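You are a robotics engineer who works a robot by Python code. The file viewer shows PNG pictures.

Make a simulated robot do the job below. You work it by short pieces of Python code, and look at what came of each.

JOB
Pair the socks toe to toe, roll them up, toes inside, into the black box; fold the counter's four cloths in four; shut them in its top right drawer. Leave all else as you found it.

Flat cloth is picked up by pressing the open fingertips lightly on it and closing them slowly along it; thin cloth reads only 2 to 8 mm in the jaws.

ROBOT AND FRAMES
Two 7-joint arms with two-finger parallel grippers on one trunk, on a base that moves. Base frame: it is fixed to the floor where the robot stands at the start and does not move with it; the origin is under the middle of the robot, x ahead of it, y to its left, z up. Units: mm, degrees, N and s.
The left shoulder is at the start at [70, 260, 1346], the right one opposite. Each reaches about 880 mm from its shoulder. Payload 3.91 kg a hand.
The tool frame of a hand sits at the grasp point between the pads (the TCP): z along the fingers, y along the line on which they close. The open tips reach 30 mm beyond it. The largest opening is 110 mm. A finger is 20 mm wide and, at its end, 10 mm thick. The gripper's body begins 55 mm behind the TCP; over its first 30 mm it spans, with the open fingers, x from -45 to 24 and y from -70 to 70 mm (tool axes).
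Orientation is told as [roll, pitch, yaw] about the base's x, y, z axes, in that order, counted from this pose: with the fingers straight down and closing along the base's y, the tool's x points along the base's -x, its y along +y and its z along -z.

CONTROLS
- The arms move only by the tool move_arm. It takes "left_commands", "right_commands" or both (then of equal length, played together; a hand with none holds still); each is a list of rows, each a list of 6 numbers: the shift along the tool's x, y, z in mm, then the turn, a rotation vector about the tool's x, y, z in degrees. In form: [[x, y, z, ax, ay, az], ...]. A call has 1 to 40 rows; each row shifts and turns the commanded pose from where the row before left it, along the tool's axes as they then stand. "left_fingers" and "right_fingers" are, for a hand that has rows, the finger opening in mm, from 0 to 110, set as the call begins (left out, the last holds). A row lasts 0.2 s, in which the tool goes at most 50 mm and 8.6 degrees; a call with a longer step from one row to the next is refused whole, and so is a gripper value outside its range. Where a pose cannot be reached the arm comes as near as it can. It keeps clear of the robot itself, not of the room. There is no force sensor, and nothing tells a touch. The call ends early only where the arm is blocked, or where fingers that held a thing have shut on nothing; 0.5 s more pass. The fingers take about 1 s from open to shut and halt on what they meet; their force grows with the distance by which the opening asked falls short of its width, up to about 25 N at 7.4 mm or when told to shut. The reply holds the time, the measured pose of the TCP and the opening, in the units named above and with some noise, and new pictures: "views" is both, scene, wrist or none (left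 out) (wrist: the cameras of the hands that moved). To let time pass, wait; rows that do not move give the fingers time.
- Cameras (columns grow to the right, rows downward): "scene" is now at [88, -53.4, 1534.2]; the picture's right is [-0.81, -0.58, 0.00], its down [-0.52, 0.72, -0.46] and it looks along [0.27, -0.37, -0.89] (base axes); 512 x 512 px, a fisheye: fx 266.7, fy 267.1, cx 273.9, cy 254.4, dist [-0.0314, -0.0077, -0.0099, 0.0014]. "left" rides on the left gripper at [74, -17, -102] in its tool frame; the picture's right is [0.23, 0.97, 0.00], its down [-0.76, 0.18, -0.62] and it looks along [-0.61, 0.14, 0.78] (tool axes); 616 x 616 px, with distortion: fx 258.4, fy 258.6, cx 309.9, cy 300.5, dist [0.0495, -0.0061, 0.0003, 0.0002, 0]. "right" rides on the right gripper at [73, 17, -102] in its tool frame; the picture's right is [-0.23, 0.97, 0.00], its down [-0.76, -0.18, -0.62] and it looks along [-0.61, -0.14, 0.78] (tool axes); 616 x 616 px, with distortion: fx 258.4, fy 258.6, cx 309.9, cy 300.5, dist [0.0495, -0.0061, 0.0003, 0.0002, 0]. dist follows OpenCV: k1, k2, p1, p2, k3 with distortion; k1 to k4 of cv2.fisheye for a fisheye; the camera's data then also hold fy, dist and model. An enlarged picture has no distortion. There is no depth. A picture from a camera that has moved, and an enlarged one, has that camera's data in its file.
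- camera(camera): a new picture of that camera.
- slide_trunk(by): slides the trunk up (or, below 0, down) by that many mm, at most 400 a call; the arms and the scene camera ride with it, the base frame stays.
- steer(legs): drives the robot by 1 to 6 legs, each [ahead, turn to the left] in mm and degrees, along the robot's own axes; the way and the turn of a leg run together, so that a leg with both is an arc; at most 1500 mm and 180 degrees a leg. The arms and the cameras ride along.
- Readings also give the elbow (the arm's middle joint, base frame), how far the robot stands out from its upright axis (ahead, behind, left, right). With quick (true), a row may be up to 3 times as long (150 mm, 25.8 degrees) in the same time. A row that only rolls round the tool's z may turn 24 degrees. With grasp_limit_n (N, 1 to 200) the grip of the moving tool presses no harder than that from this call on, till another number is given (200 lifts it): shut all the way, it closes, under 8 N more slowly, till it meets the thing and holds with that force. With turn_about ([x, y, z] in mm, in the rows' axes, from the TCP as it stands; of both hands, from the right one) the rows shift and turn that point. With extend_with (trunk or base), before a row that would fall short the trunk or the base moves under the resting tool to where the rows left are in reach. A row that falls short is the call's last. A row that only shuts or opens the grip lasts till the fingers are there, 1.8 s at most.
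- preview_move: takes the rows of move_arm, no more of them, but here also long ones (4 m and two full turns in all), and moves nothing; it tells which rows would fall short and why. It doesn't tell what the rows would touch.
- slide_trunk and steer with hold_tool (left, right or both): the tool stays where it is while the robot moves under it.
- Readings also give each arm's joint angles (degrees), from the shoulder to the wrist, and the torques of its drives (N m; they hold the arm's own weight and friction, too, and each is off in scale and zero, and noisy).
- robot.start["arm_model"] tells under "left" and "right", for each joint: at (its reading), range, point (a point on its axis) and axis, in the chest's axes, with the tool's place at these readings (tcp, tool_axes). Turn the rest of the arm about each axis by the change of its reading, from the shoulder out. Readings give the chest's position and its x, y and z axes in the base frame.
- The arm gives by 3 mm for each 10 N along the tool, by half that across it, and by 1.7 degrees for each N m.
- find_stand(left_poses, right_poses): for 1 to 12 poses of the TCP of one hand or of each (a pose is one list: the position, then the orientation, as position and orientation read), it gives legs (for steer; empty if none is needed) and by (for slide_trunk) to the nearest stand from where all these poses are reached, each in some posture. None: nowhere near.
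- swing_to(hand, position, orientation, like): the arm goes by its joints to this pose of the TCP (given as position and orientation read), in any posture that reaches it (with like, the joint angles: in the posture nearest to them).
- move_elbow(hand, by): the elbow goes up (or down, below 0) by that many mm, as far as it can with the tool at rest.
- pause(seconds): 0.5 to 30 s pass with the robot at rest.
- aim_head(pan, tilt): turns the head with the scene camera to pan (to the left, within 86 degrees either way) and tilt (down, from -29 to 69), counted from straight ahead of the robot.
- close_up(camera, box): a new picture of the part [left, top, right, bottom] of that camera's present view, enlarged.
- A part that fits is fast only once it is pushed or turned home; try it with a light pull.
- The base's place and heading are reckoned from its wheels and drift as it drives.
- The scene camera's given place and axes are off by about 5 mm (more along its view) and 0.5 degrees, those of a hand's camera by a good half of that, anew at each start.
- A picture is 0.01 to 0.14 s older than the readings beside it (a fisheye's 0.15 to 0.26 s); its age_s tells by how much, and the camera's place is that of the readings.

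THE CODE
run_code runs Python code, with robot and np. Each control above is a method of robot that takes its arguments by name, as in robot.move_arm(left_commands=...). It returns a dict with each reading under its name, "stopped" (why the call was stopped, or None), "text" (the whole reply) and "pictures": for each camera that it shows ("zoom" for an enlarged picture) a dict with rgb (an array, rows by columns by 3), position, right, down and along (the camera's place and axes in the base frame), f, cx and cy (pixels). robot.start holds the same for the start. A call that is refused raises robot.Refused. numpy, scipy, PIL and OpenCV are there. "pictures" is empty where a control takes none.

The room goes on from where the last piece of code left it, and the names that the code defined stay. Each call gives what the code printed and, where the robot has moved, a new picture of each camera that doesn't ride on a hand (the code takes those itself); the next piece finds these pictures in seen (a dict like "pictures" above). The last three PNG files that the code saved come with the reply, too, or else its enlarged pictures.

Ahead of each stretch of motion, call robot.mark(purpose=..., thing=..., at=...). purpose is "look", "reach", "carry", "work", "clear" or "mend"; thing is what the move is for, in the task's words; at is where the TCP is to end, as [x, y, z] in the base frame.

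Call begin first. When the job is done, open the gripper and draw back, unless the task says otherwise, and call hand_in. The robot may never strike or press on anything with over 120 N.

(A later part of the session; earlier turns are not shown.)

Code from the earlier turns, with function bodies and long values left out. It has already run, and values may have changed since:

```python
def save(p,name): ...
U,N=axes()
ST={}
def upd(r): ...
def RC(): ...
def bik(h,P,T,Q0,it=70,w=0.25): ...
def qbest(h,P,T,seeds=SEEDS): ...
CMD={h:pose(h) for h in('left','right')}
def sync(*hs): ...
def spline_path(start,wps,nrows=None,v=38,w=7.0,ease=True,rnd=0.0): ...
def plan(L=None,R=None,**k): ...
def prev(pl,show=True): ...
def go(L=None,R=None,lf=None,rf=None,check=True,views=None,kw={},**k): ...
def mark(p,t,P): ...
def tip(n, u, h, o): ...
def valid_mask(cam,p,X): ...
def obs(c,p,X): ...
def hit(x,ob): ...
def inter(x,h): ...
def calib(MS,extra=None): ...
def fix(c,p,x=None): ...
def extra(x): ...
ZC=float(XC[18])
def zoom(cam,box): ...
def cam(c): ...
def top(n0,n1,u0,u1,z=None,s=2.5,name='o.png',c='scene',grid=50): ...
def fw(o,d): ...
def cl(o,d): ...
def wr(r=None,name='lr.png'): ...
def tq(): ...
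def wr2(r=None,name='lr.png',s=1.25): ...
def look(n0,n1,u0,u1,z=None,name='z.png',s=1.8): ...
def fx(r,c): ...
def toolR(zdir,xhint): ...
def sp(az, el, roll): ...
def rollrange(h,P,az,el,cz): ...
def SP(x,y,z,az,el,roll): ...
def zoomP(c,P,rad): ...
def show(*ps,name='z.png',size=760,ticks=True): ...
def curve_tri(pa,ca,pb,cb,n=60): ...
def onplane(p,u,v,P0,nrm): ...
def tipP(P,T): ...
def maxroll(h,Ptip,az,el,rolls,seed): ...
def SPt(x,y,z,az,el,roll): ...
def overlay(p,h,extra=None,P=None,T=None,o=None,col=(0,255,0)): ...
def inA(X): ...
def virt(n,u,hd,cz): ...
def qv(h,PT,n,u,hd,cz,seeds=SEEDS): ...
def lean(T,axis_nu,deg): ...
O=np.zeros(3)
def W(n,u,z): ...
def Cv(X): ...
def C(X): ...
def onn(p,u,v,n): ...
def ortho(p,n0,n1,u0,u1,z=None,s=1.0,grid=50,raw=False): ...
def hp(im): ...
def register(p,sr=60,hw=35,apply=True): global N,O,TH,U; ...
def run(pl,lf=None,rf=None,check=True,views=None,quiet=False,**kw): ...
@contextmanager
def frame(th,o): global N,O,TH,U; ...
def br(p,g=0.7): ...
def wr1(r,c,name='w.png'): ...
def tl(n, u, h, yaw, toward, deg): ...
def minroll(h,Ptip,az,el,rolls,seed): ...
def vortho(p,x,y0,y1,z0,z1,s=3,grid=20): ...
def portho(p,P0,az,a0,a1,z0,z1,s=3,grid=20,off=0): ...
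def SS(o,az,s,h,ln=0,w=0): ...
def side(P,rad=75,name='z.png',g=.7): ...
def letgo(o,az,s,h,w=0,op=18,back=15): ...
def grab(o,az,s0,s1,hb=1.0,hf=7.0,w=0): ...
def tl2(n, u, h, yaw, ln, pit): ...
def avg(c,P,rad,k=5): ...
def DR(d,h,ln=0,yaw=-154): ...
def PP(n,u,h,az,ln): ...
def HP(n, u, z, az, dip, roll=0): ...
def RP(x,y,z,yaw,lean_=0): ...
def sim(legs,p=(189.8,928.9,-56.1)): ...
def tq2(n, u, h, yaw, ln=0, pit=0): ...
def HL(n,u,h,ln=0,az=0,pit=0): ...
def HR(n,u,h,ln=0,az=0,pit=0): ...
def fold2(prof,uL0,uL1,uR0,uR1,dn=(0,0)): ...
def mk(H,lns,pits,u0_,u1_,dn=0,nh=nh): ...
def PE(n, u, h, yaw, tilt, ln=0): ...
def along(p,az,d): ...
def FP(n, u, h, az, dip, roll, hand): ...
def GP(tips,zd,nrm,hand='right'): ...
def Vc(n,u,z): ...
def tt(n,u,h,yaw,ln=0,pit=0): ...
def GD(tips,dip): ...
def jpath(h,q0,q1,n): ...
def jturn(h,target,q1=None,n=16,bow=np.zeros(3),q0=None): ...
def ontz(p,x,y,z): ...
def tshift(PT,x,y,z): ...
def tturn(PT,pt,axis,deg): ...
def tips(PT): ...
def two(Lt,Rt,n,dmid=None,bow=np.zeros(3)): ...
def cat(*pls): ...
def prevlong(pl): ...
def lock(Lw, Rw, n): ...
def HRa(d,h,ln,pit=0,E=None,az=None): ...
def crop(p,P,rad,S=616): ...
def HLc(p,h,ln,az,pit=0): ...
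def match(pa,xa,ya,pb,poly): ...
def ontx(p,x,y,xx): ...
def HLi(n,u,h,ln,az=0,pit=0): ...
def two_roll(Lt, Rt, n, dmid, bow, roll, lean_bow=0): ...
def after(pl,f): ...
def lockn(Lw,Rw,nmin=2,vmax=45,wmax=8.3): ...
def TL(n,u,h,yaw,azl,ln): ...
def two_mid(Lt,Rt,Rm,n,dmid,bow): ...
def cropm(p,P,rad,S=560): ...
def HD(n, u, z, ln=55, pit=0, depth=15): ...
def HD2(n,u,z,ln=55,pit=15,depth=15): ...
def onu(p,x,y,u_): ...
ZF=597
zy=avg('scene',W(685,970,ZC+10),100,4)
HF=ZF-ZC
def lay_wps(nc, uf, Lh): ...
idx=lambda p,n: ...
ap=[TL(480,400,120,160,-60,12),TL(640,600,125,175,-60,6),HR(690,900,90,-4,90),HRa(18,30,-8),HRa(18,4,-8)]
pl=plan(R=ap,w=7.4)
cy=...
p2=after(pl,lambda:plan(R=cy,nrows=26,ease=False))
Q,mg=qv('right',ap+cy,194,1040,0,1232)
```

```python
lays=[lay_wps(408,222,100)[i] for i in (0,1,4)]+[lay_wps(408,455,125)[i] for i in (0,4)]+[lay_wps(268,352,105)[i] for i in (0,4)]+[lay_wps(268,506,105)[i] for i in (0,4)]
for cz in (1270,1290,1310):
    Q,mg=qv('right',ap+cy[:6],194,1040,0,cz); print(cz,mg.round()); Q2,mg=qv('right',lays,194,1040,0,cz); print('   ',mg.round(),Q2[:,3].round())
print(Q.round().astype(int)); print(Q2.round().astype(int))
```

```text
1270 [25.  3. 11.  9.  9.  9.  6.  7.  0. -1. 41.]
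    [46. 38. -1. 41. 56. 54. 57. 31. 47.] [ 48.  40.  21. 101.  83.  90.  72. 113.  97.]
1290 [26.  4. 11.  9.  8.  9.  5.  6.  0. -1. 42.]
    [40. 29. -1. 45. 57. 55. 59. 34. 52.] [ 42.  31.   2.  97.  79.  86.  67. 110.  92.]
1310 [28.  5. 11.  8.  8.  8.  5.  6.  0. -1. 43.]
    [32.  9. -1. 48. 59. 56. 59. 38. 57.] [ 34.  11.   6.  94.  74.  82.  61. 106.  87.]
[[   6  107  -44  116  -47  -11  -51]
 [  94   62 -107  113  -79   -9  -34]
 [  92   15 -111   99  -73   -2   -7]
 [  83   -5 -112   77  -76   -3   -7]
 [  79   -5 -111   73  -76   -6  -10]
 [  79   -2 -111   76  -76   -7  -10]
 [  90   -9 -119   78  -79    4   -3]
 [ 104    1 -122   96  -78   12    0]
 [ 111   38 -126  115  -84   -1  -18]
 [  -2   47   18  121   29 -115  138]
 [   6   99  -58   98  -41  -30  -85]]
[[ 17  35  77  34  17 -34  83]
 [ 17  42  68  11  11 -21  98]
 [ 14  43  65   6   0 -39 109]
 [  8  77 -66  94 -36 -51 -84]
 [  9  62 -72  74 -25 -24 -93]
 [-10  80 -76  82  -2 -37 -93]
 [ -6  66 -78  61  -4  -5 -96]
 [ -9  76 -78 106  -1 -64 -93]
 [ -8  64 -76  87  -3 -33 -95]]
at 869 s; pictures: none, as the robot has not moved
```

```python
for cz in (1232,1265):
  for pos in [(690,850,140),(670,640,165),(580,460,175),(480,340,120)]:
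    res=[]
    ps=[(ln,pit,az) for ln in (0,-15,-30) for pit in (0,-20,-35) for az in (90,60)]
    Q,mg=qv('right',[HR(*pos,ln,az,pit) for ln,pit,az in ps],194,1040,0,cz)
    o=np.argsort(-mg)[:4]; print(cz,pos,[(ps[i],int(mg[i]),Q[i].round().astype(int).tolist()) for i in o[:3]]); print('      ',dict(zip(ps[::2],mg[::2].round().astype(int).tolist())))
```

```text
1232 (690, 850, 140) [((0, 0, 90), 11, [109, 26, -111, 110, -73, 12, -8]), ((0, 0, 60), 11, [109, 26, -111, 110, -73, 12, 22]), ((0, -20, 90), 10, [110, 28, -111, 128, -73, -13, 8])]
       {(0, 0, 90): 11, (0, -20, 90): 11, (0, -35, 90): -1, (-15, 0, 90): 7, (-15, -20, 90): 7, (-15, -35, 90): -1, (-30, 0, 90): 3, (-30, -20, 90): 4, (-30, -35, 90): -1}
1232 (670, 640, 165) [((0, -35, 90), 5, [101, 73, -95, 138, -76, -25, -28]), ((0, -20, 90), 4, [111, 66, -104, 128, -79, -8, -29]), ((0, 0, 90), 2, [116, 54, -115, 110, -82, 13, -37])]
       {(0, 0, 90): 2, (0, -20, 90): 5, (0, -35, 90): 6, (-15, 0, 90): 0, (-15, -20, 90): 0, (-15, -35, 90): 0, (-30, 0, 90): 0, (-30, -20, 90): 0, (-30, -35, 90): 0}
1232 (580, 460, 175) [((0, -20, 90), 24, [13, 115, -28, 119, -48, 6, -63]), ((0, -20, 60), 19, [0, 118, -16, 124, -52, -4, -25]), ((0, -35, 90), 18, [41, 114, -56, 126, -37, -4, -70])]
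       {(0, 0, 90): -1, (0, -20, 90): 25, (0, -35, 90): 18, (-15, 0, 90): -1, (-15, -20, 90): -1, (-15, -35, 90): 9, (-30, 0, 90): -1, (-30, -20, 90): -1, (-30, -35, 90): 1}
1232 (480, 340, 120) [((0, 0, 60), 30, [-2, 116, -37, 97, -49, 22, -53]), ((0, 0, 90), 29, [-3, 117, -37, 97, -47, 22, -82]), ((0, -20, 60), 29, [31, 118, -63, 112, -38, 0, -54])]
       {(0, 0, 90): 30, (0, -20, 90): 27, (0, -35, 90): 24, (-15, 0, 90): 29, (-15, -20, 90): 27, (-15, -35, 90): 23, (-30, 0, 90): 26, (-30, -20, 90): 19, (-30, -35, 90): 16}
1265 (690, 850, 140) [((0, 0, 90), 11, [104, 26, -110, 109, -73, 8, -8]), ((0, 0, 60), 11, [104, 26, -110, 109, -73, 8, 22]), ((0, -20, 90), 10, [105, 27, -111, 127, -73, -18, 7])]
       {(0, 0, 90): 11, (0, -20, 90): 11, (0, -35, 90): -1, (-15, 0, 90): 7, (-15, -20, 90): 7, (-15, -35, 90): -1, (-30, 0, 90): 3, (-30, -20, 90): 3, (-30, -35, 90): -1}
1265 (670, 640, 165) [((0, -35, 90), 7, [91, 74, -91, 137, -72, -31, -32]), ((0, -20, 90), 6, [103, 66, -101, 127, -77, -13, -30]), ((0, 0, 90), 3, [110, 55, -113, 110, -81, 9, -37])]
       {(0, 0, 90): 3, (0, -20, 90): 7, (0, -35, 90): 7, (-15, 0, 90): 1, (-15, -20, 90): 1, (-15, -35, 90): 0, (-30, 0, 90): 0, (-30, -20, 90): 0, (-30, -35, 90): 0}
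1265 (580, 460, 175) [((0, -20, 90), 24, [11, 111, -30, 119, -46, 2, -65]), ((0, -20, 60), 20, [-4, 115, -17, 124, -51, -8, -26]), ((0, -35, 90), 19, [36, 113, -60, 125, -29, -8, -73])]
       {(0, 0, 90): -1, (0, -20, 90): 25, (0, -35, 90): 19, (-15, 0, 90): -1, (-15, -20, 90): 16, (-15, -35, 90): 10, (-30, 0, 90): -1, (-30, -20, 90): -1, (-30, -35, 90): 5}
1265 (480, 340, 120) [((0, 0, 60), 34, [-4, 113, -36, 96, -48, 19, -54]), ((0, 0, 90), 33, [-5, 114, -37, 96, -46, 19, -83]), ((-15, 0, 90), 33, [-5, 114, -34, 108, -50, -3, -74])]
       {(0, 0, 90): 33, (0, -20, 90): 29, (0, -35, 90): 28, (-15, 0, 90): 33, (-15, -20, 90): 28, (-15, -35, 90): 27, (-30, 0, 90): 27, (-30, -20, 90): 20, (-30, -35, 90): 19}
at 869 s; pictures: none, as the robot has not moved
```

```python
import inspect
print(O,N,U,ZC,HF)
print({k:v for k,v in ST.items() if k not in ('text','pictures')})
p=cam('scene'); r=cam('right'); l=cam('left')
show(p,r,name='a.png')
zz=top(520,960,480,1100,s=1.8)
```

```text
[ 1.5 -5.8  0. ] [ 0.7 -0.7  0. ] [0.7 0.7 0. ] 840.7316756421766 -243.73167564217658
{'stopped': None, 'time': 869.3, 'left_position': [1420.2, 429.2, 1059.3], 'left_orientation': [27.9, -11.8, -137.0], 'left_opening': 16.0, 'left_joint angles': [123.1, 57.6, -118.2, 141.8, -62.2, -15.4, 84.1], 'left_joint torques': [10.72, -6.98, 4.36, -2.84, 0.9, -0.51, -0.07], 'left_elbow': [1495.0, 743.0, 1344.0], 'right_position': [518.5, 68.6, 939.2], 'right_orientation': [10.4, 17.1, 94.5], 'right_opening': 33.6, 'right_joint angles': [-46.8, 127.5, -81.8, 138.2, 50.1, -29.6, -57.1], 'right_joint torques': [4.33, 11.26, -3.95, 0.45, 0.24, -0.35, -0.1], 'right_elbow': [621.0, 5.0, 1370.0], 'trunk travel left (down, up)': [-741.0, 199.0], 'robot x, y, heading': [895.9, 558.8, -47.3], 'stands out': [480.0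, 280.0, 640.0, 650.0], 'chest position': [898.3, 559.9, 1232.4], 'chest axes': [[0.674, -0.7387, -0.0004], [0.7387, 0.674, -0.0002], [0.0004, -0.0001, 1.0]], 'head pan, tilt': [-47.9, 52.1], 'cut short': 'leg 2', "left joints allow a turn about the tool's z of": [220.0, -110.0], "right joints allow a turn about the tool's z of": [230.0, -110.0]}
at 869 s; pictures: a.png, o.png
```

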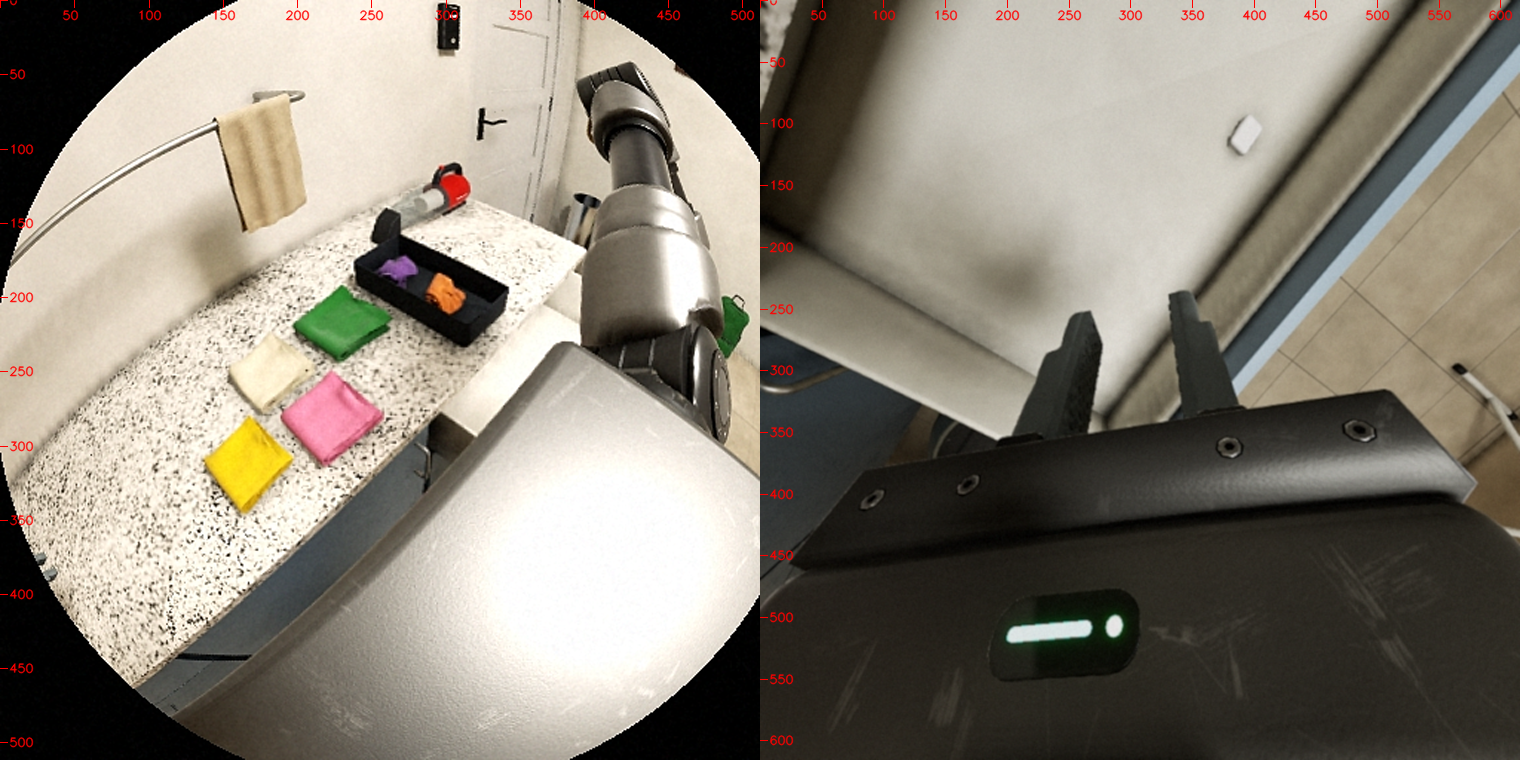

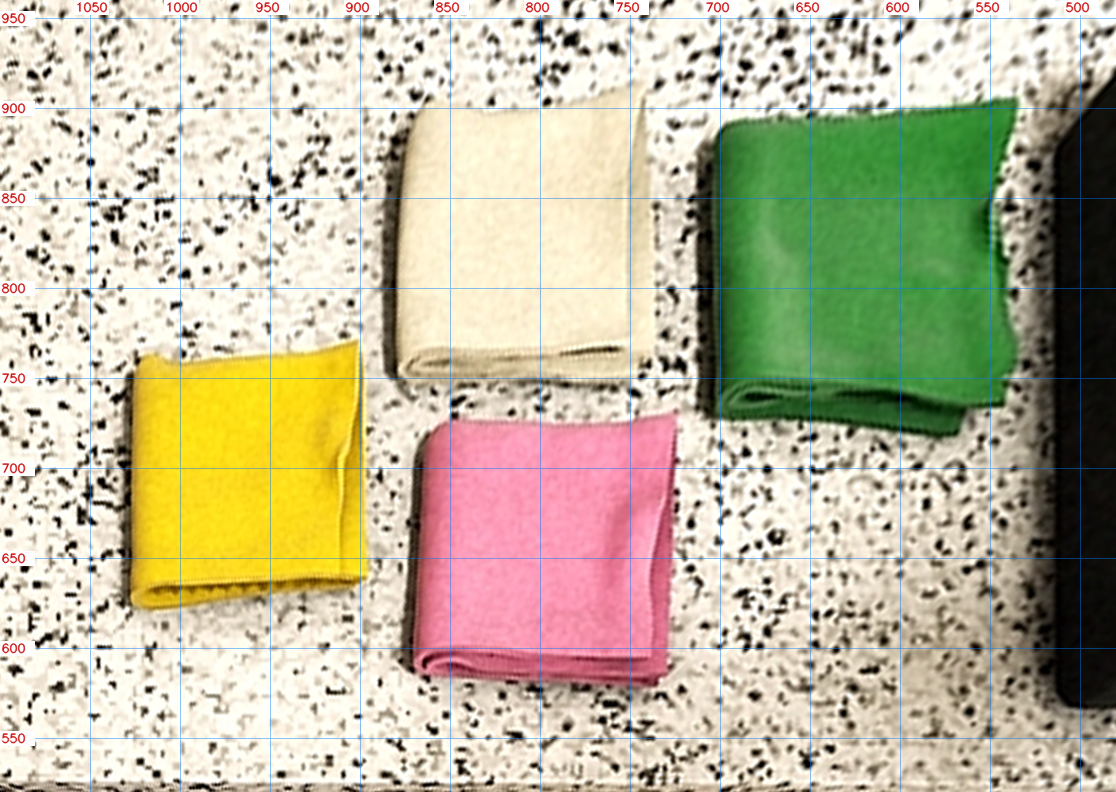

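```python
q0=np.array(ST['right_joint angles'])
E=(686,1026);AZ=90
pre=HRa(19,60,-8)
q1,mg=qbest('right',*pre); print(q1.round(),mg)
for tgt in [pre, HR(640,760,150,0,90,-20), HR(480,440,150,0,90,0)]:
    q1,mg=qbest('right',*tgt); print(q1.round(),mg)
    Ps,Ts,k=jpath('right',q0,q1,10)
    for P,T in zip(Ps,Ts): print('   ',(C(P+30*T[:,2])-[0,0,ZC]).round(), Cv(T[:,2]).round(2))
```

```text
[ 100.   -4. -114.   89.  -74.   10.    1.] 10.418290218472961
[ 100.   -4. -114.   89.  -74.   10.    1.] 10.418290218472961
    [300. 421.  70.] [ 0.1 -0.3 -0.9]
    [269. 446.  24.] [ 0.1 -0.2 -1. ]
    [256. 498. -39.] [ 0.1 -0.  -1. ]
    [ 273.  584. -108.] [ 0.1  0.2 -1. ]
    [ 325.  701. -161.] [ 0.1  0.5 -0.9]
    [ 398.  824. -177.] [ 0.   0.6 -0.8]
    [ 470.  921. -157.] [-0.1  0.7 -0.7]
    [ 533.  977. -118.] [-0.3  0.5 -0.8]
    [ 592. 1001.  -68.] [-0.3  0.3 -0.9]
    [ 643. 1007.   -9.] [-0.2  0.1 -1. ]
    [ 686. 1007.   60.] [ 0.  -0.1 -1. ]
[ 113.   44. -111.  141.  -76.  -13.    4.] 3.168490543858468
    [300. 421.  70.] [ 0.1 -0.3 -0.9]
    [286. 453.  44.] [ 0.1 -0.2 -1. ]
    [288. 504.   9.] [ 0.1 -0.1 -1. ]
    [311. 576. -24.] [ 0.2  0.1 -1. ]
    [355. 663. -43.] [ 0.2  0.3 -0.9]
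    [408. 746. -37.] [ 0.2  0.5 -0.8]
    [455. 803. -14.] [ 0.1  0.6 -0.8]
    [499. 822.  14.] [ 0.1  0.5 -0.8]
    [546. 813.  49.] [ 0.1  0.4 -0.9]
    [595. 789.  94.] [ 0.2  0.2 -1. ]
    [640. 760. 153.] [ 0.3 -0.  -0.9]
[  4. 121. -31. 118. -53.  15. -67.] 25.973044604886454
    [300. 421.  70.] [ 0.1 -0.3 -0.9]
    [314. 436.  55.] [ 0.1 -0.2 -1. ]
    [331. 451.  42.] [ 0.1 -0.2 -1. ]
    [350. 463.  33.] [ 0.1 -0.1 -1. ]
    [374. 471.  29.] [ 0.1 -0.  -1. ]
    [399. 472.  34.] [ 0.1  0.  -1. ]
    [424. 467.  49.] [ 0.1  0.  -1. ]
    [446. 459.  71.] [ 0.  0. -1.]
    [462. 451.  97.] [ 0.  0. -1.]
    [473. 445. 123.] [ 0.  0. -1.]
    [480. 440. 150.] [ 0. -0. -1.]
at 869 s; pictures: none, as the robot has not moved
```

```python
def cont(h,path,q0,n=194,u=1040,hd=0,cz=1232,it=25):
    c,A=virt(n,u,hd,cz); q=np.array(q0,float)[None]; out=[];mgs=[]
    for P,T in path:
        q,mg,pts=bik(h,np.array([A.T@(P-c)]),np.array([A.T@T]),q,it=it); out.append(q[0].copy()); mgs.append(mg[0])
    return np.array(out),np.array(mgs)
def carry(E,nc,uf,Lh,hc=170):
    return [HRa(37,3,-8,E=E,az=90),HR(E[0],E[1]-60,90,-8,90),HR(700,860,hc,0,90,-15),HR(670,660,hc,0,90,-20),HR(580,460,hc,0,90,-20),HR(470,330,hc-40,-15,90,0)]+lay_wps(nc,uf,Lh)
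wp=carry((686,1026),408,262,100)
path=spline_path(wp[0],wp[1:],nrows=40,ease=False)
for cz in (1232,1290,1320,1350):
    qs,_=qv('right',[wp[0]],194,1040,0,cz)
    Q,mg=cont('right',path,qs[0],cz=cz)
    print(cz,mg.round().astype(int))
    print(Q[::5].round().astype(int))
```

```text
1232 [10 11 11 12 12 12 11 11 10  9  7  6  5  4  2  0 -1 -1 -1  7 25 28 29 28 28 31 34 38 41 43 45 48 52 55 58 59 58 58 54 46]
[[  96    0 -114   91  -74    6    0]
 [ 112   21 -111  117  -72    1    4]
 [ 114   49 -109  130  -77   -6  -11]
 [ 109   78  -97  128  -84   -5  -40]
 [  19  110  -30  117  -59    4  -67]
 [   0  116  -40  107  -49   -2  -77]
 [  -2   97  -49   89  -39  -20  -90]
 [   9   77  -67   65  -25  -23 -102]]
1290 [ 9 10 10 11 11 12 11 11 10  9  9  8  8  8  7  7  8  9 13 19 22 28 32 35 35 36 38 39 41 44 47 51 55 57 50 48 47 41 33 16]
[[  88    0 -113   85  -75   -1   -4]
 [ 103   20 -111  115  -72   -7    3]
 [ 103   49 -107  128  -75  -15  -13]
 [  92   79  -91  127  -77  -14  -44]
 [  35  101  -46  115  -62   -4  -71]
 [  -4  109  -39  104  -48   -8  -79]
 [   1   88  -51   81  -37  -23  -96]
 [  15   68  -78   50  -20  -18 -103]]
1320 [ 9  9 10 11 11 11 12 11 10 10 10 10 10 10 10 11 13 15 20 25 25 27 29 32 33 36 37 39 41 45 49 53 58 49 40 37 35 26  8 -1]
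[[  83   -1 -112   81  -75   -5   -7]
 [  99   20 -111  113  -73  -11    2]
 [  97   50 -106  127  -74  -20  -15]
 [  83   79  -87  125  -73  -18  -46]
 [  38   99  -54  114  -59   -7  -73]
 [  -5  104  -38  101  -48  -11  -80]
 [   4   84  -54   77  -35  -23  -99]
 [  17   61  -82   39  -18  -13 -103]]
1350 [ 8  9 10 11 11 11 12 11 11 11 11 11 12 13 14 15 18 21 26 29 30 29 29 29 30 33 36 39 43 47 51 56 52 39 24 11  8 -1 -1 -1]
[[  78   -1 -110   76  -76   -9  -11]
 [  94   20 -111  111  -73  -15    0]
 [  91   50 -104  124  -73  -24  -17]
 [  74   78  -83  123  -69  -21  -49]
 [  37   97  -58  112  -54  -10  -75]
 [   0   98  -41   98  -51  -14  -84]
 [   8   80  -59   71  -33  -23 -101]
 [  19   48  -90   13  -16    1 -101]]
at 869 s; pictures: none, as the robot has not moved
```

```python
E=(686,1026);AZ=90
pre=HRa(19,55,-8)
mark('reach','yellow cloth',pre)
r=upd(robot.slide_trunk(by=60)); sync()
print(ST['chest position'],ST['right_joint angles'],tips(CMD['right']))
for wps in ([HR(480,420,150,0,90,0),HR(610,500,160,0,90,-20),HR(690,660,150,0,90,-20),HR(710,860,120,0,90,-15),pre],
            [HR(480,400,150,0,90,0),HR(640,480,140,0,90,-20),HR(740,660,120,0,90,-20),HR(740,860,100,0,90,-15),pre]):
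    pl=plan(R=wps,v=45,w=8); pv=prev(pl)
```

```text
[897.6, 559.6, 1290.6] [-45.7, 127.5, -82.3, 138.2, 49.4, -29.4, -57.1] [512.8  59.6 969.9]
25 rows: every row is in reach
26 rows: every row is in reach
at 871 s; pictures: scene
```

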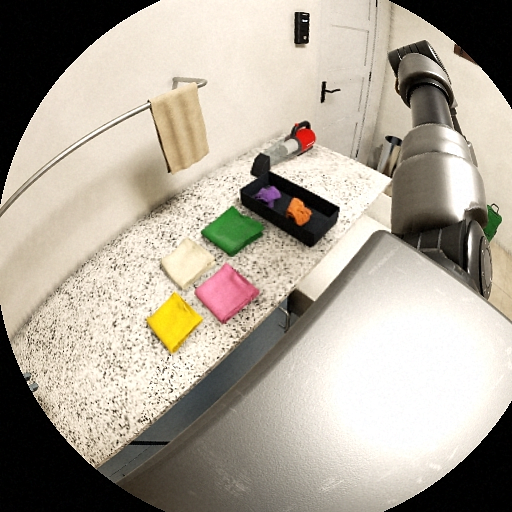

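```python
print(pv)
fw=[HR(480,420,150,0,90,0),HR(610,500,160,0,90,-20),HR(690,660,150,0,90,-20),HR(710,860,120,0,90,-15),pre]
bk=carry((686,1026),408,262,100)
pl=plan(R=fw,nrows=16)
pl2=after(pl,lambda:plan(R=bk,nrows=24))
pv=prev(cat(pl,pl2))
print(C(ST['right_elbow']))
```

```text
{'stopped': None, 'text': 'every row is in reach', 'every row is in reach': '', 'pictures': {}}
40 rows: every row is in reach
[ 410.5  461.5 1432. ]
at 871 s; pictures: scene
```

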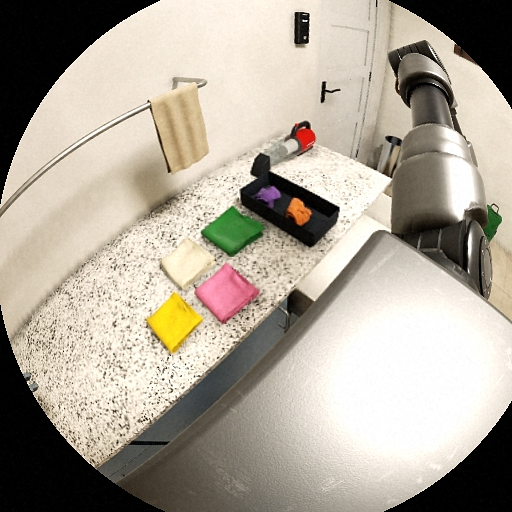

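```python
pre=HRa(19,45,-8)
fw=[HR(480,420,140,0,90,0),HR(610,510,140,0,90,-20),HR(685,660,130,0,90,-20),HR(700,860,105,0,90,-15),pre]
mark('reach','yellow cloth',HRa(19,0,-8))
r=go(R=fw,rf=54,v=45,w=8)
p=cam('scene'); rr=cam('right')
zz=zoomP('scene',W(686,980,ZC+20),140)
show(zz,rr,name='a.png')
print(C(ST['right_elbow']),ST['chest position'])
```

```text
right tips [ 686.4 1006.4   47. ] err [ 0.4 -0.7  2.1] 0.2 open 53.6 q [  92   -6 -119   84  -69    5   -1]
[ 637.3  844.3 1290. ] [897.2, 559.2, 1290.2]
at 879 s; pictures: scene, a.png
```

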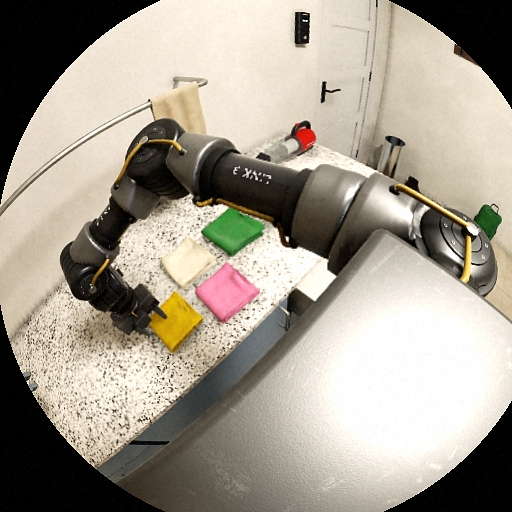

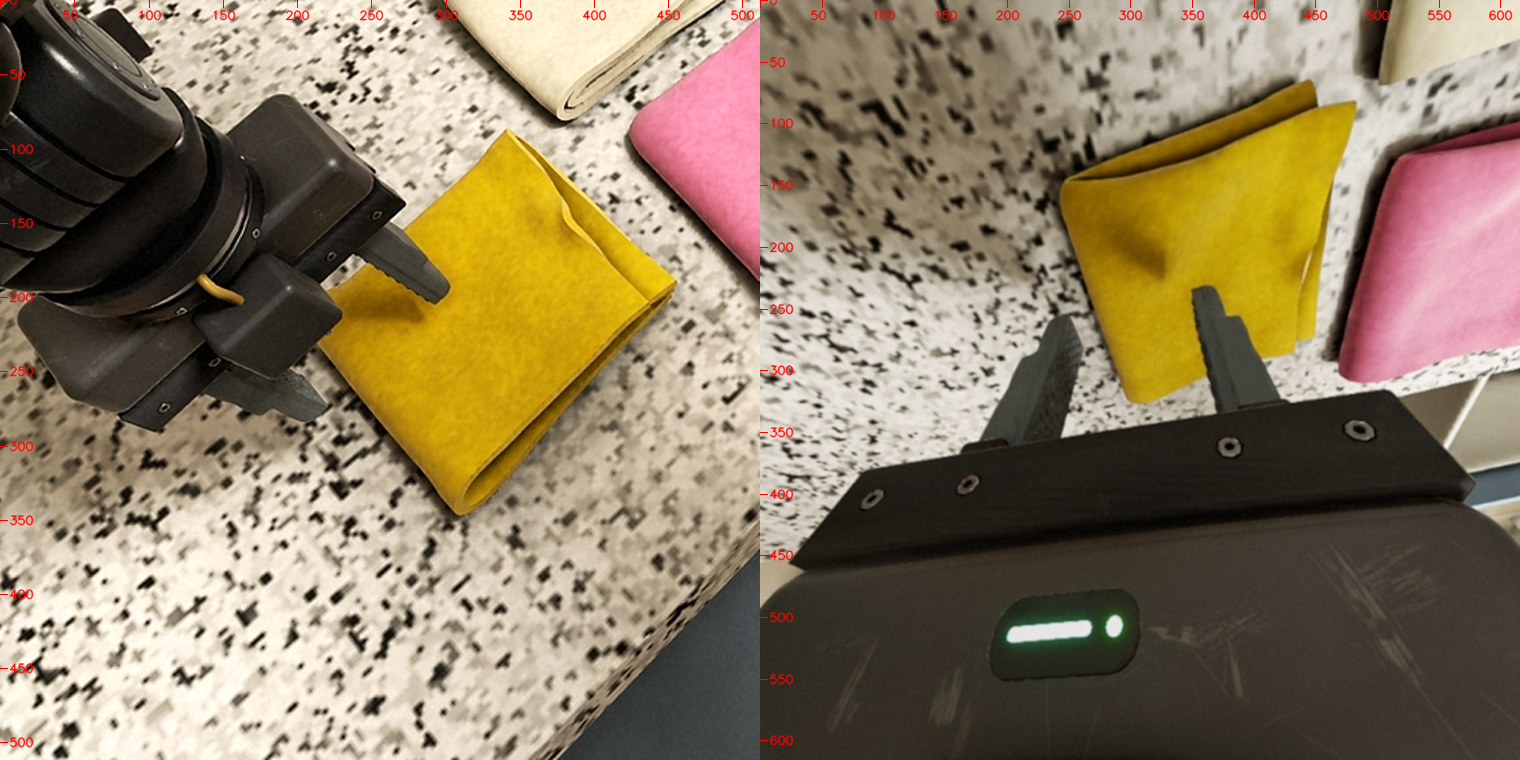

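```python
import types
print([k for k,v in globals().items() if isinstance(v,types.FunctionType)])
zz=avg('right',W(686,980,ZC+8),130,3)
im=ortho(zz,590,790,860,1080,ZC+10,4,20); 
z2=avg('scene',W(686,980,ZC+8),150,3)
im2=ortho(z2,590,790,860,1080,ZC+10,4,20)
save(np.hstack([im,im2]),'o.png')
```

```text
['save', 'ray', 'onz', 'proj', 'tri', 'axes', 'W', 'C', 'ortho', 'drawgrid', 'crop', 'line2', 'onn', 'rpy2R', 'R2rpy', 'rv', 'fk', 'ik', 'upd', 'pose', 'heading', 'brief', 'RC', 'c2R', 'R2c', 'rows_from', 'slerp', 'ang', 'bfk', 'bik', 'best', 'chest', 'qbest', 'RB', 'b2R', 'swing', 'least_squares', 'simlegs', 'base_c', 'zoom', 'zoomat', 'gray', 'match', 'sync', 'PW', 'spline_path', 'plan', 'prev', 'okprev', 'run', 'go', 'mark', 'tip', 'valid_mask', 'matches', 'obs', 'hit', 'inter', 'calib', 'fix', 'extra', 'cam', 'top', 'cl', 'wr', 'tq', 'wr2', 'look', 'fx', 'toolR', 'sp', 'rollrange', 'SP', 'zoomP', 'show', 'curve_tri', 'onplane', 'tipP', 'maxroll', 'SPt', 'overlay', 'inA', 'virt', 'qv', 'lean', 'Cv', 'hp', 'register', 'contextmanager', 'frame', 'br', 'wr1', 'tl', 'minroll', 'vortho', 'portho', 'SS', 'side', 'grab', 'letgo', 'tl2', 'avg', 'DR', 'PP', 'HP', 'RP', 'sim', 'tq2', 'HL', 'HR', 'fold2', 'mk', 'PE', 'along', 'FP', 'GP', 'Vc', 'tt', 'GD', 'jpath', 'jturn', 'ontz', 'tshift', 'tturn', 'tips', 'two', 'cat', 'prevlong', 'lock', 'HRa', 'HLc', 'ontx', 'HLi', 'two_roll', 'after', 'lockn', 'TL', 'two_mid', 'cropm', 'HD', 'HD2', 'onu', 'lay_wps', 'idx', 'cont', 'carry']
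at 879 s; pictures: o.png
```

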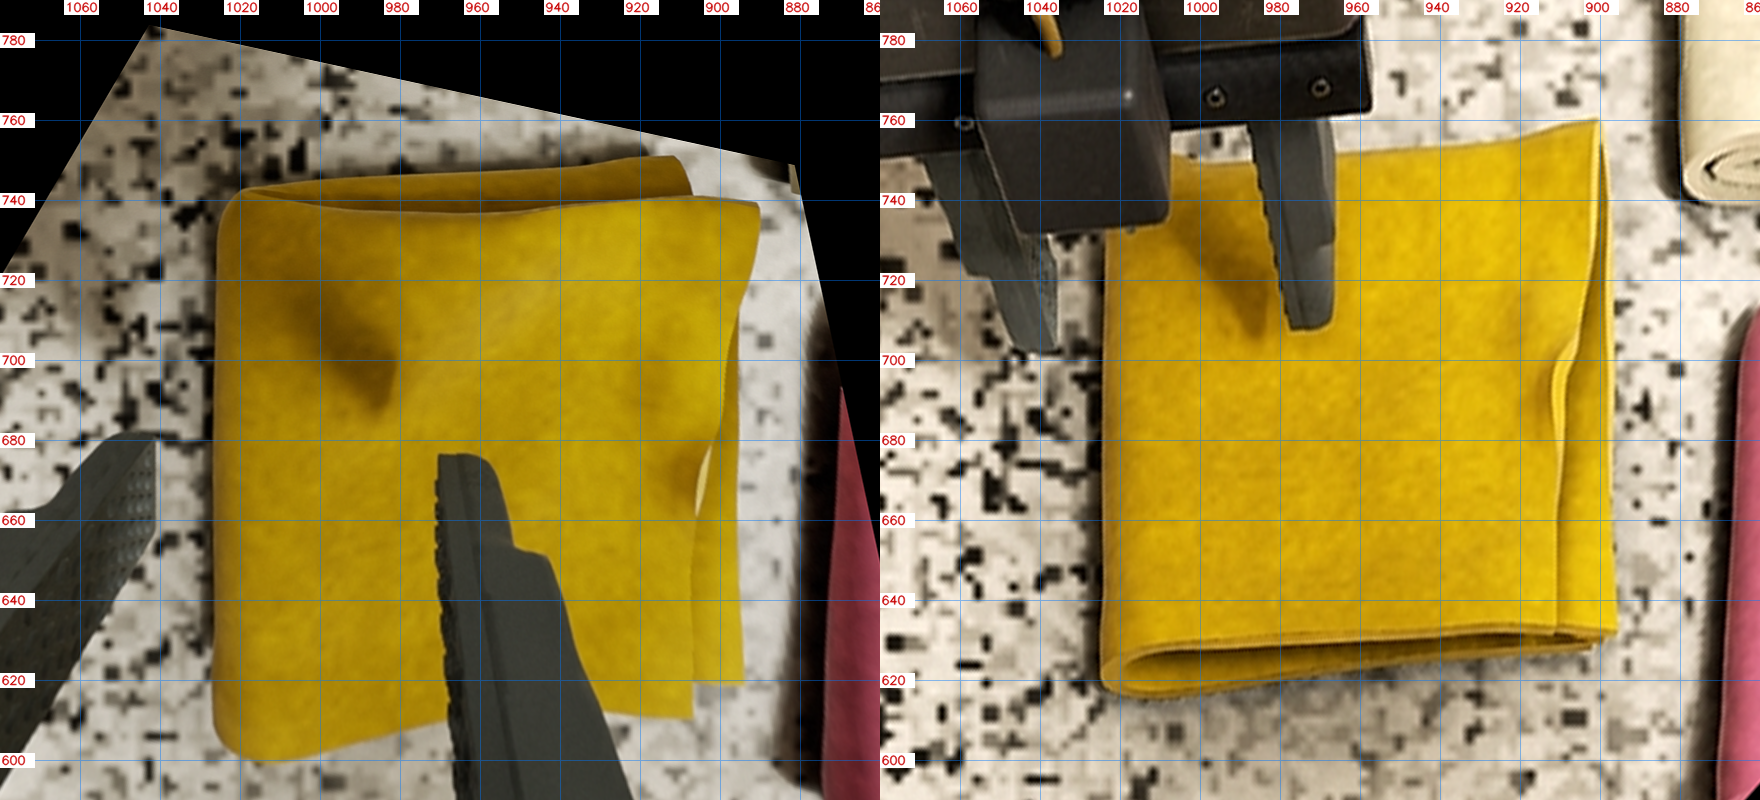

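```python
E=(683,1025)
mark('reach','yellow cloth',HRa(18,3.5,-8))
r=go(R=[HRa(18,18,-8),HRa(18,3.5,-8)],nrows=4)
rr=avg('right',W(683,1005,ZC+8),80,2); zz=avg('scene',W(660,1000,ZC+15),100,2)
show(zz,rr,name='a.png'); print(ST['right_joint torques'])
```

```text
right tips [ 683.6 1007.     7.1] err [ 0.6 -0.   3.6] 0.2 open 54.0 q [  88   -7 -121   80  -67    3   -3]
[19.25, -0.74, 4.57, -0.64, -0.17, 0.2, -0.08]
at 880 s; pictures: scene, a.png
```

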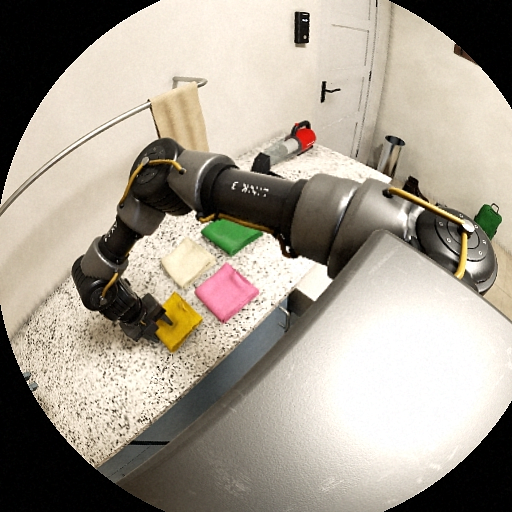

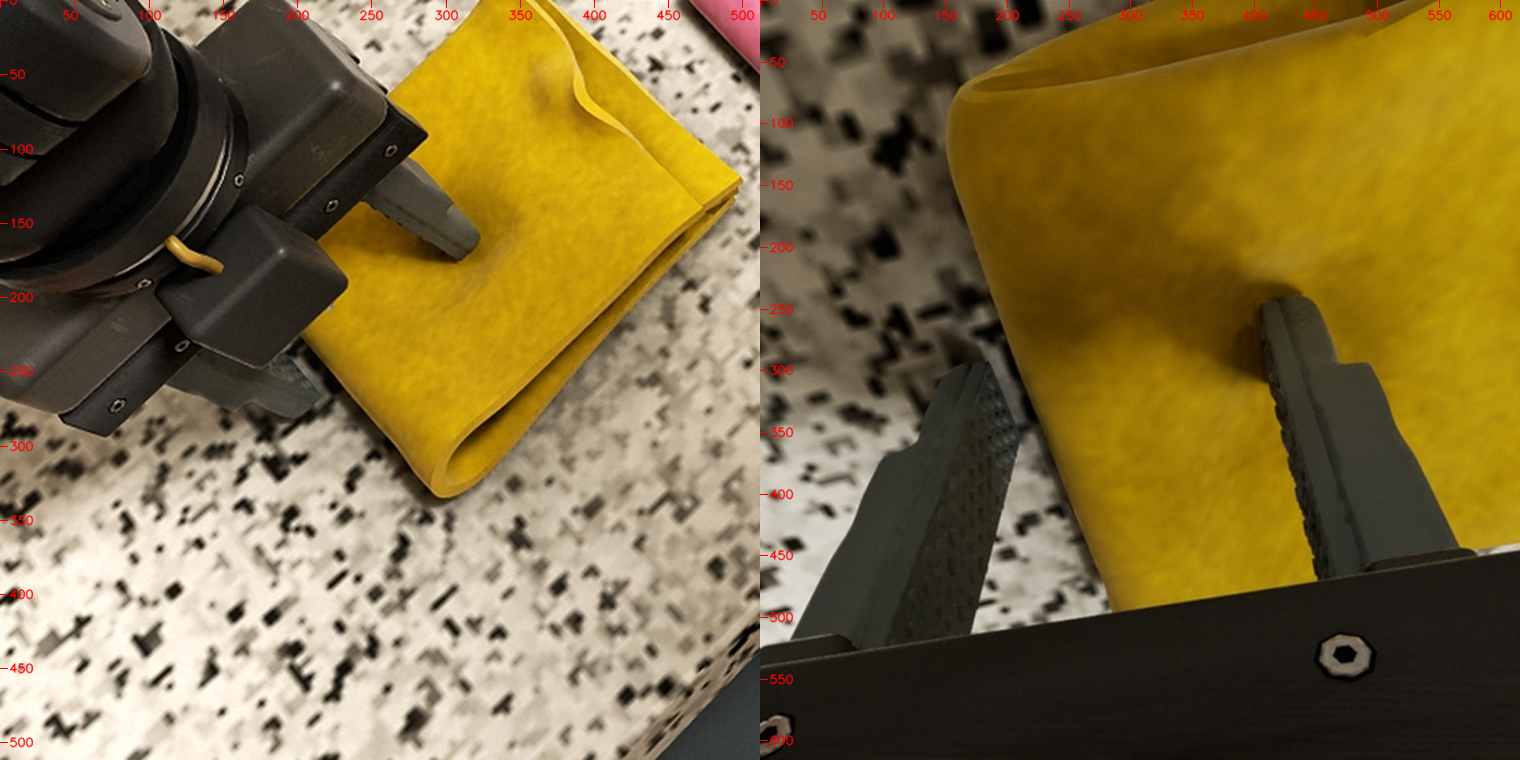

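```python
mark('reach','yellow cloth',HRa(36,3,-8))
r=go(R=[HRa(36,3,-8)],rf=0,nrows=5,kw=dict(grasp_limit_n=20))
rr=avg('right',W(683,985,ZC+15),90,2); zz=avg('scene',W(670,980,ZC+15),100,2)
show(zz,rr,name='a.png'); print(ST['right_joint torques'])
```

```text
right tips [683.8 989.9   8.5] err [0.7 0.9 5.5] 0.3 open 14.4 q [  88   -4 -121   82  -67    2   -3]
[17.77, 0.36, 3.48, -1.18, -0.28, -0.36, -0.13]
at 882 s; pictures: scene, a.png
```

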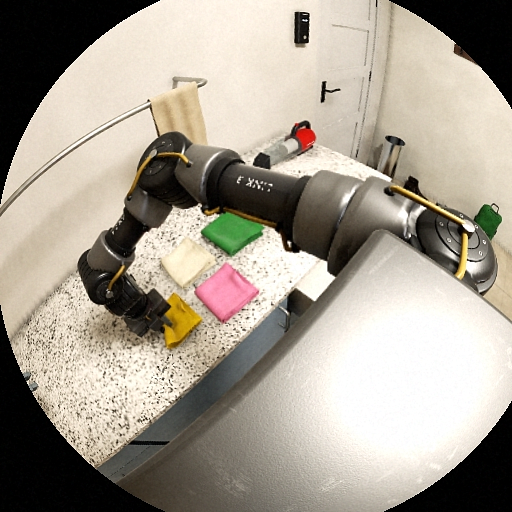

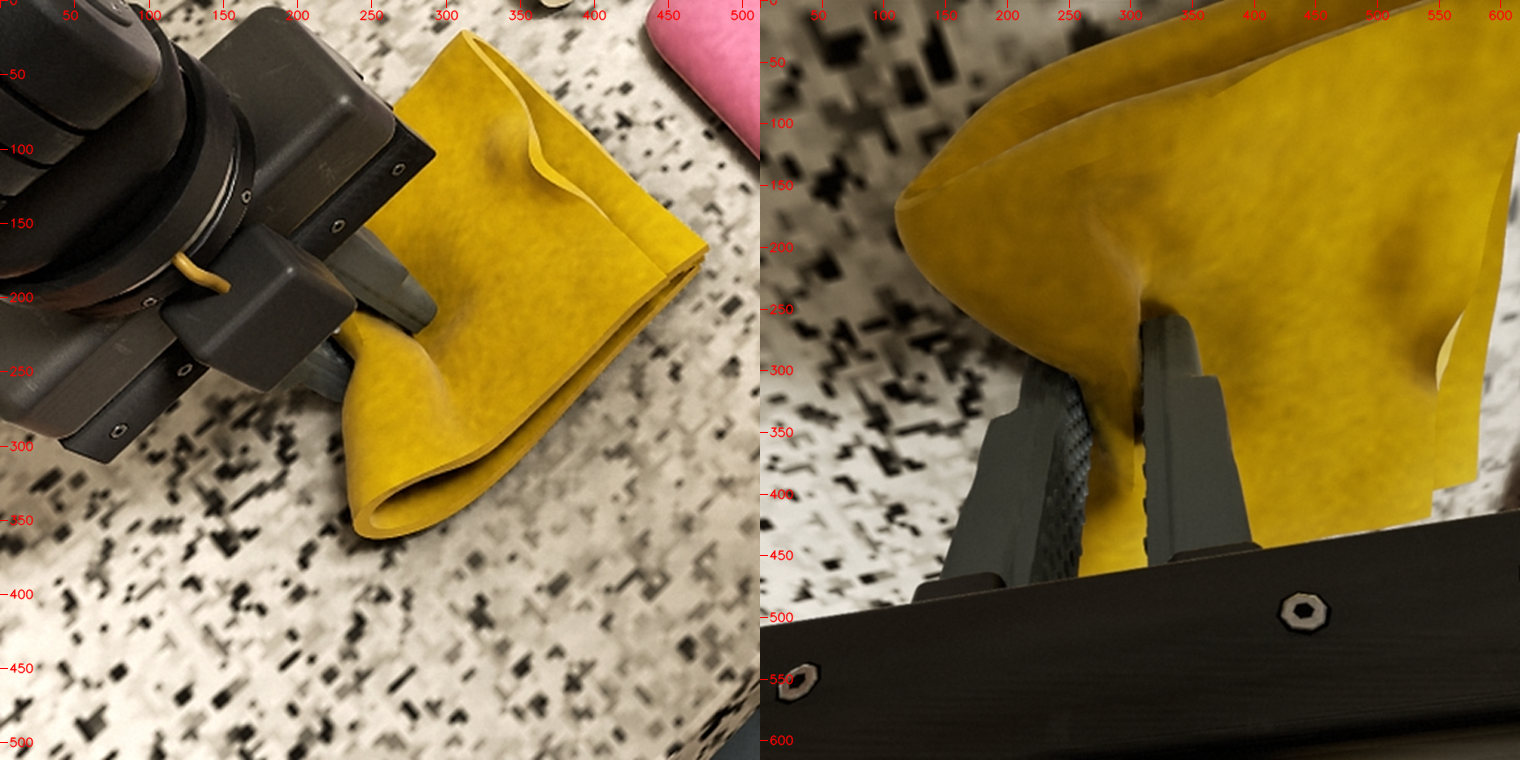

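```python
wps=[HR(683,975,45,-8,90),HR(686,940,105,-6,90,-5),HR(692,900,150,-3,90,-12)]
mark('carry','yellow cloth',HR(408,262,HF+8,-10,90))
r=go(R=wps,v=28)
rr=cam('right'); zz=avg('scene',W(692,900,ZC+100),150,2)
show(zz,rr,name='a.png')
```

```text
right tips [692.5 899.5 154.7] err [ 0.4 -0.5  2.6] 0.3 open 12.0 q [ 106   16 -114  115  -70   -6    7]
at 885 s; pictures: scene, a.png
```

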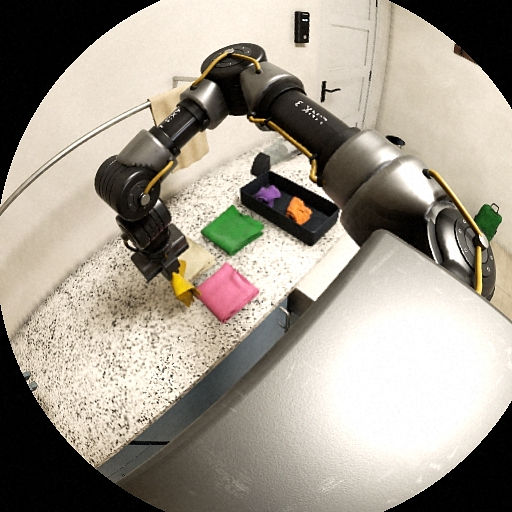

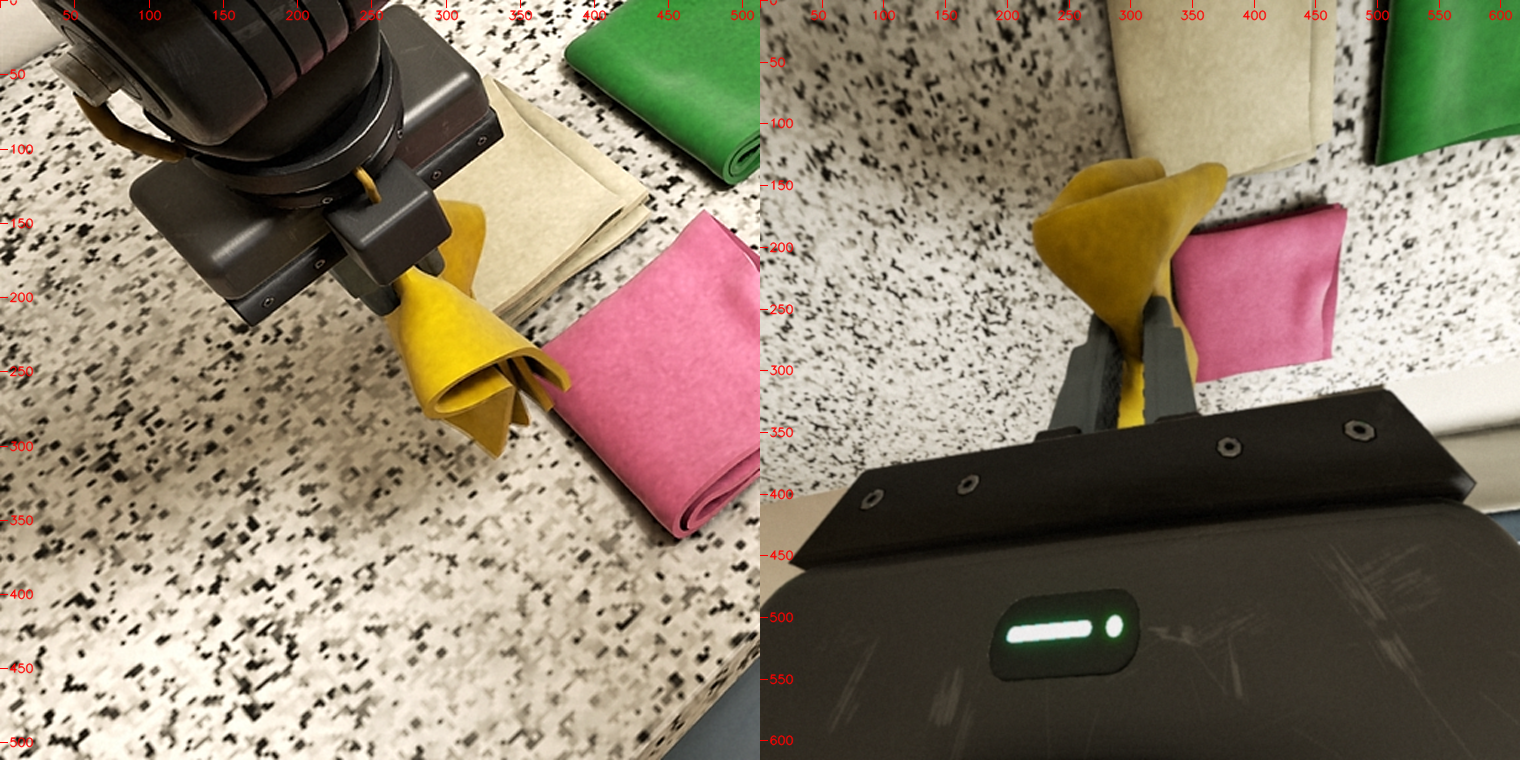

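```python
nc,uf,Lh=405,270,100
w0=HR(nc,uf-0.95*Lh,HF+Lh+35,-35,90,-3)
wps=[HR(690,770,172,0,90,-20),HR(660,600,188,0,90,-20),HR(575,450,188,0,90,-20),HR(445,320,150,-10,90,-12),HR(408,225,0,-28,90,-8),w0]
lw=[HR(nc,uf-0.85*Lh,HF+Lh-8,-35,90),HR(nc,uf-0.45*Lh,HF+0.64*Lh,-30,90),HR(nc,uf-0.14*Lh,HF+0.28*Lh,-20,90),HR(nc,uf,HF+8,-10,90)]
pl=plan(R=wps,v=40,w=7); pv=prev(pl)
pl2=after(pl,lambda:plan(R=lw,nrows=5)); pv2=prev(cat(pl,pl2))
```

```text
28 rows: every row is in reach
33 rows: every row is in reach
at 885 s; pictures: scene
```

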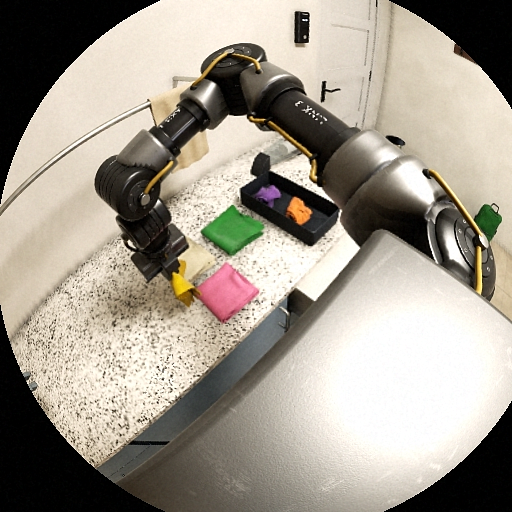

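```python
mark('carry','yellow cloth',lw[-1])
r=run(pl)
rr=cam('right'); p=cam('scene')
show(p,rr,name='a.png'); print(C(ST['right_elbow']),ST['chest position'])
```

```text
right tips [ 405.7  176.1 -107.8] err [0.7 1.  0.5] 0.4 open 12.0 q [  46   75 -124   61  -13  -16  -85]
[ 335.5  421.8 1192. ] [897.7, 560.1, 1290.4]
at 892 s; pictures: scene, a.png
```

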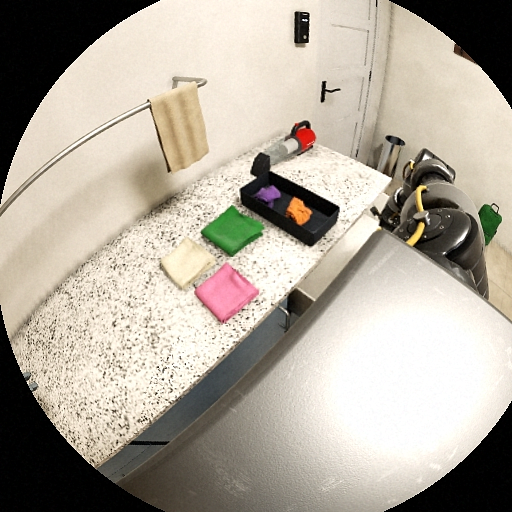

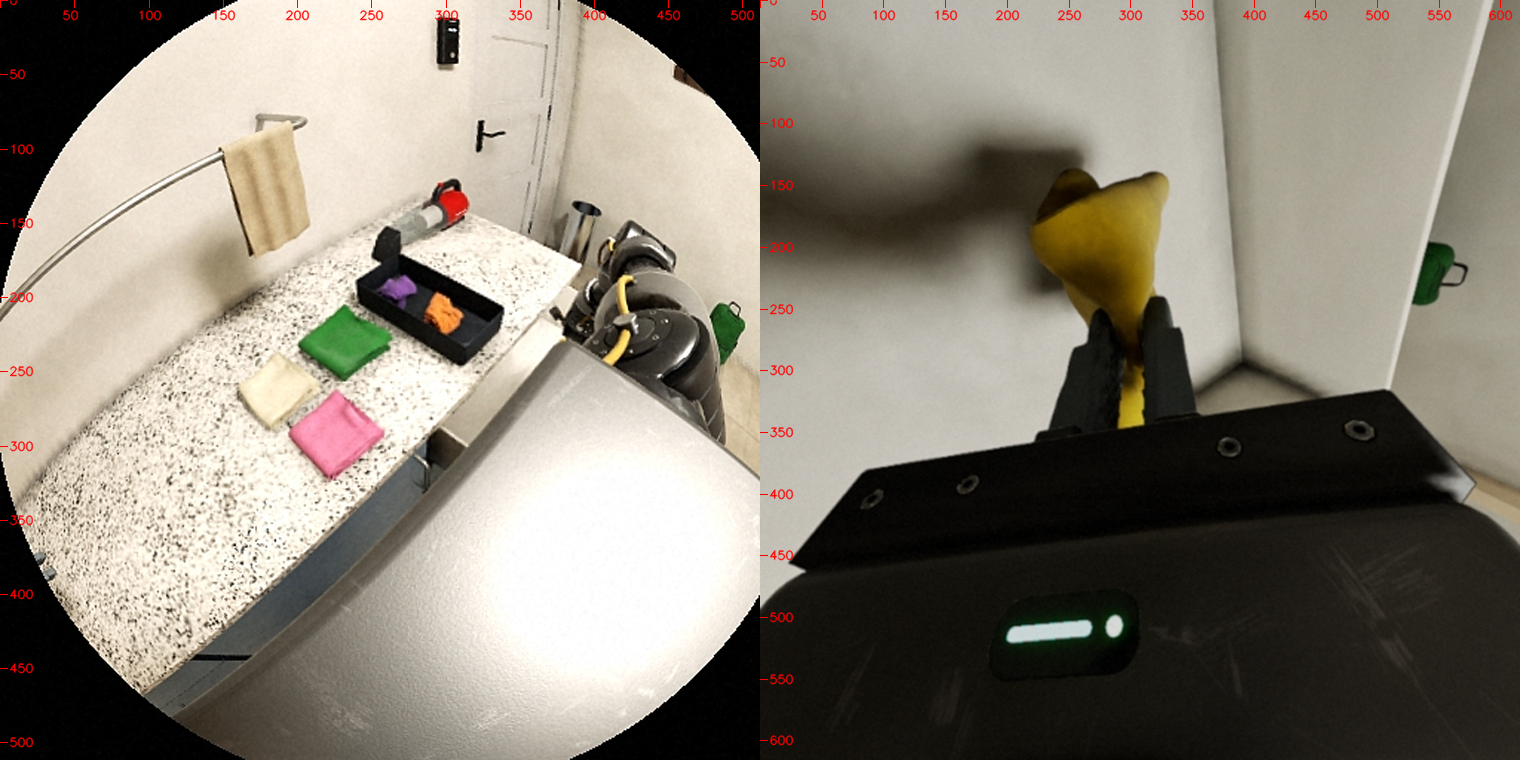

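```python
uf=282
lw=[HR(nc,200,HF+100,-35,90),HR(nc,240,HF+60,-32,90),HR(nc,268,HF+30,-22,90),HR(nc,uf,HF+8,-10,90)]
mark('carry','yellow cloth',lw[-1])
r=go(R=lw[:2],nrows=6,ease=False)
rr=cam('right'); zz=avg('right',W(nc,210,ZF+20),130,2)
show(zz,rr,name='a.png')
```

```text
right tips [ 405.5  240.4 -183.1] err [0.6 0.4 0.7] 0.2 open 12.0 q [  39   65 -122   58  -15  -19  -79]
at 893 s; pictures: scene, a.png
```

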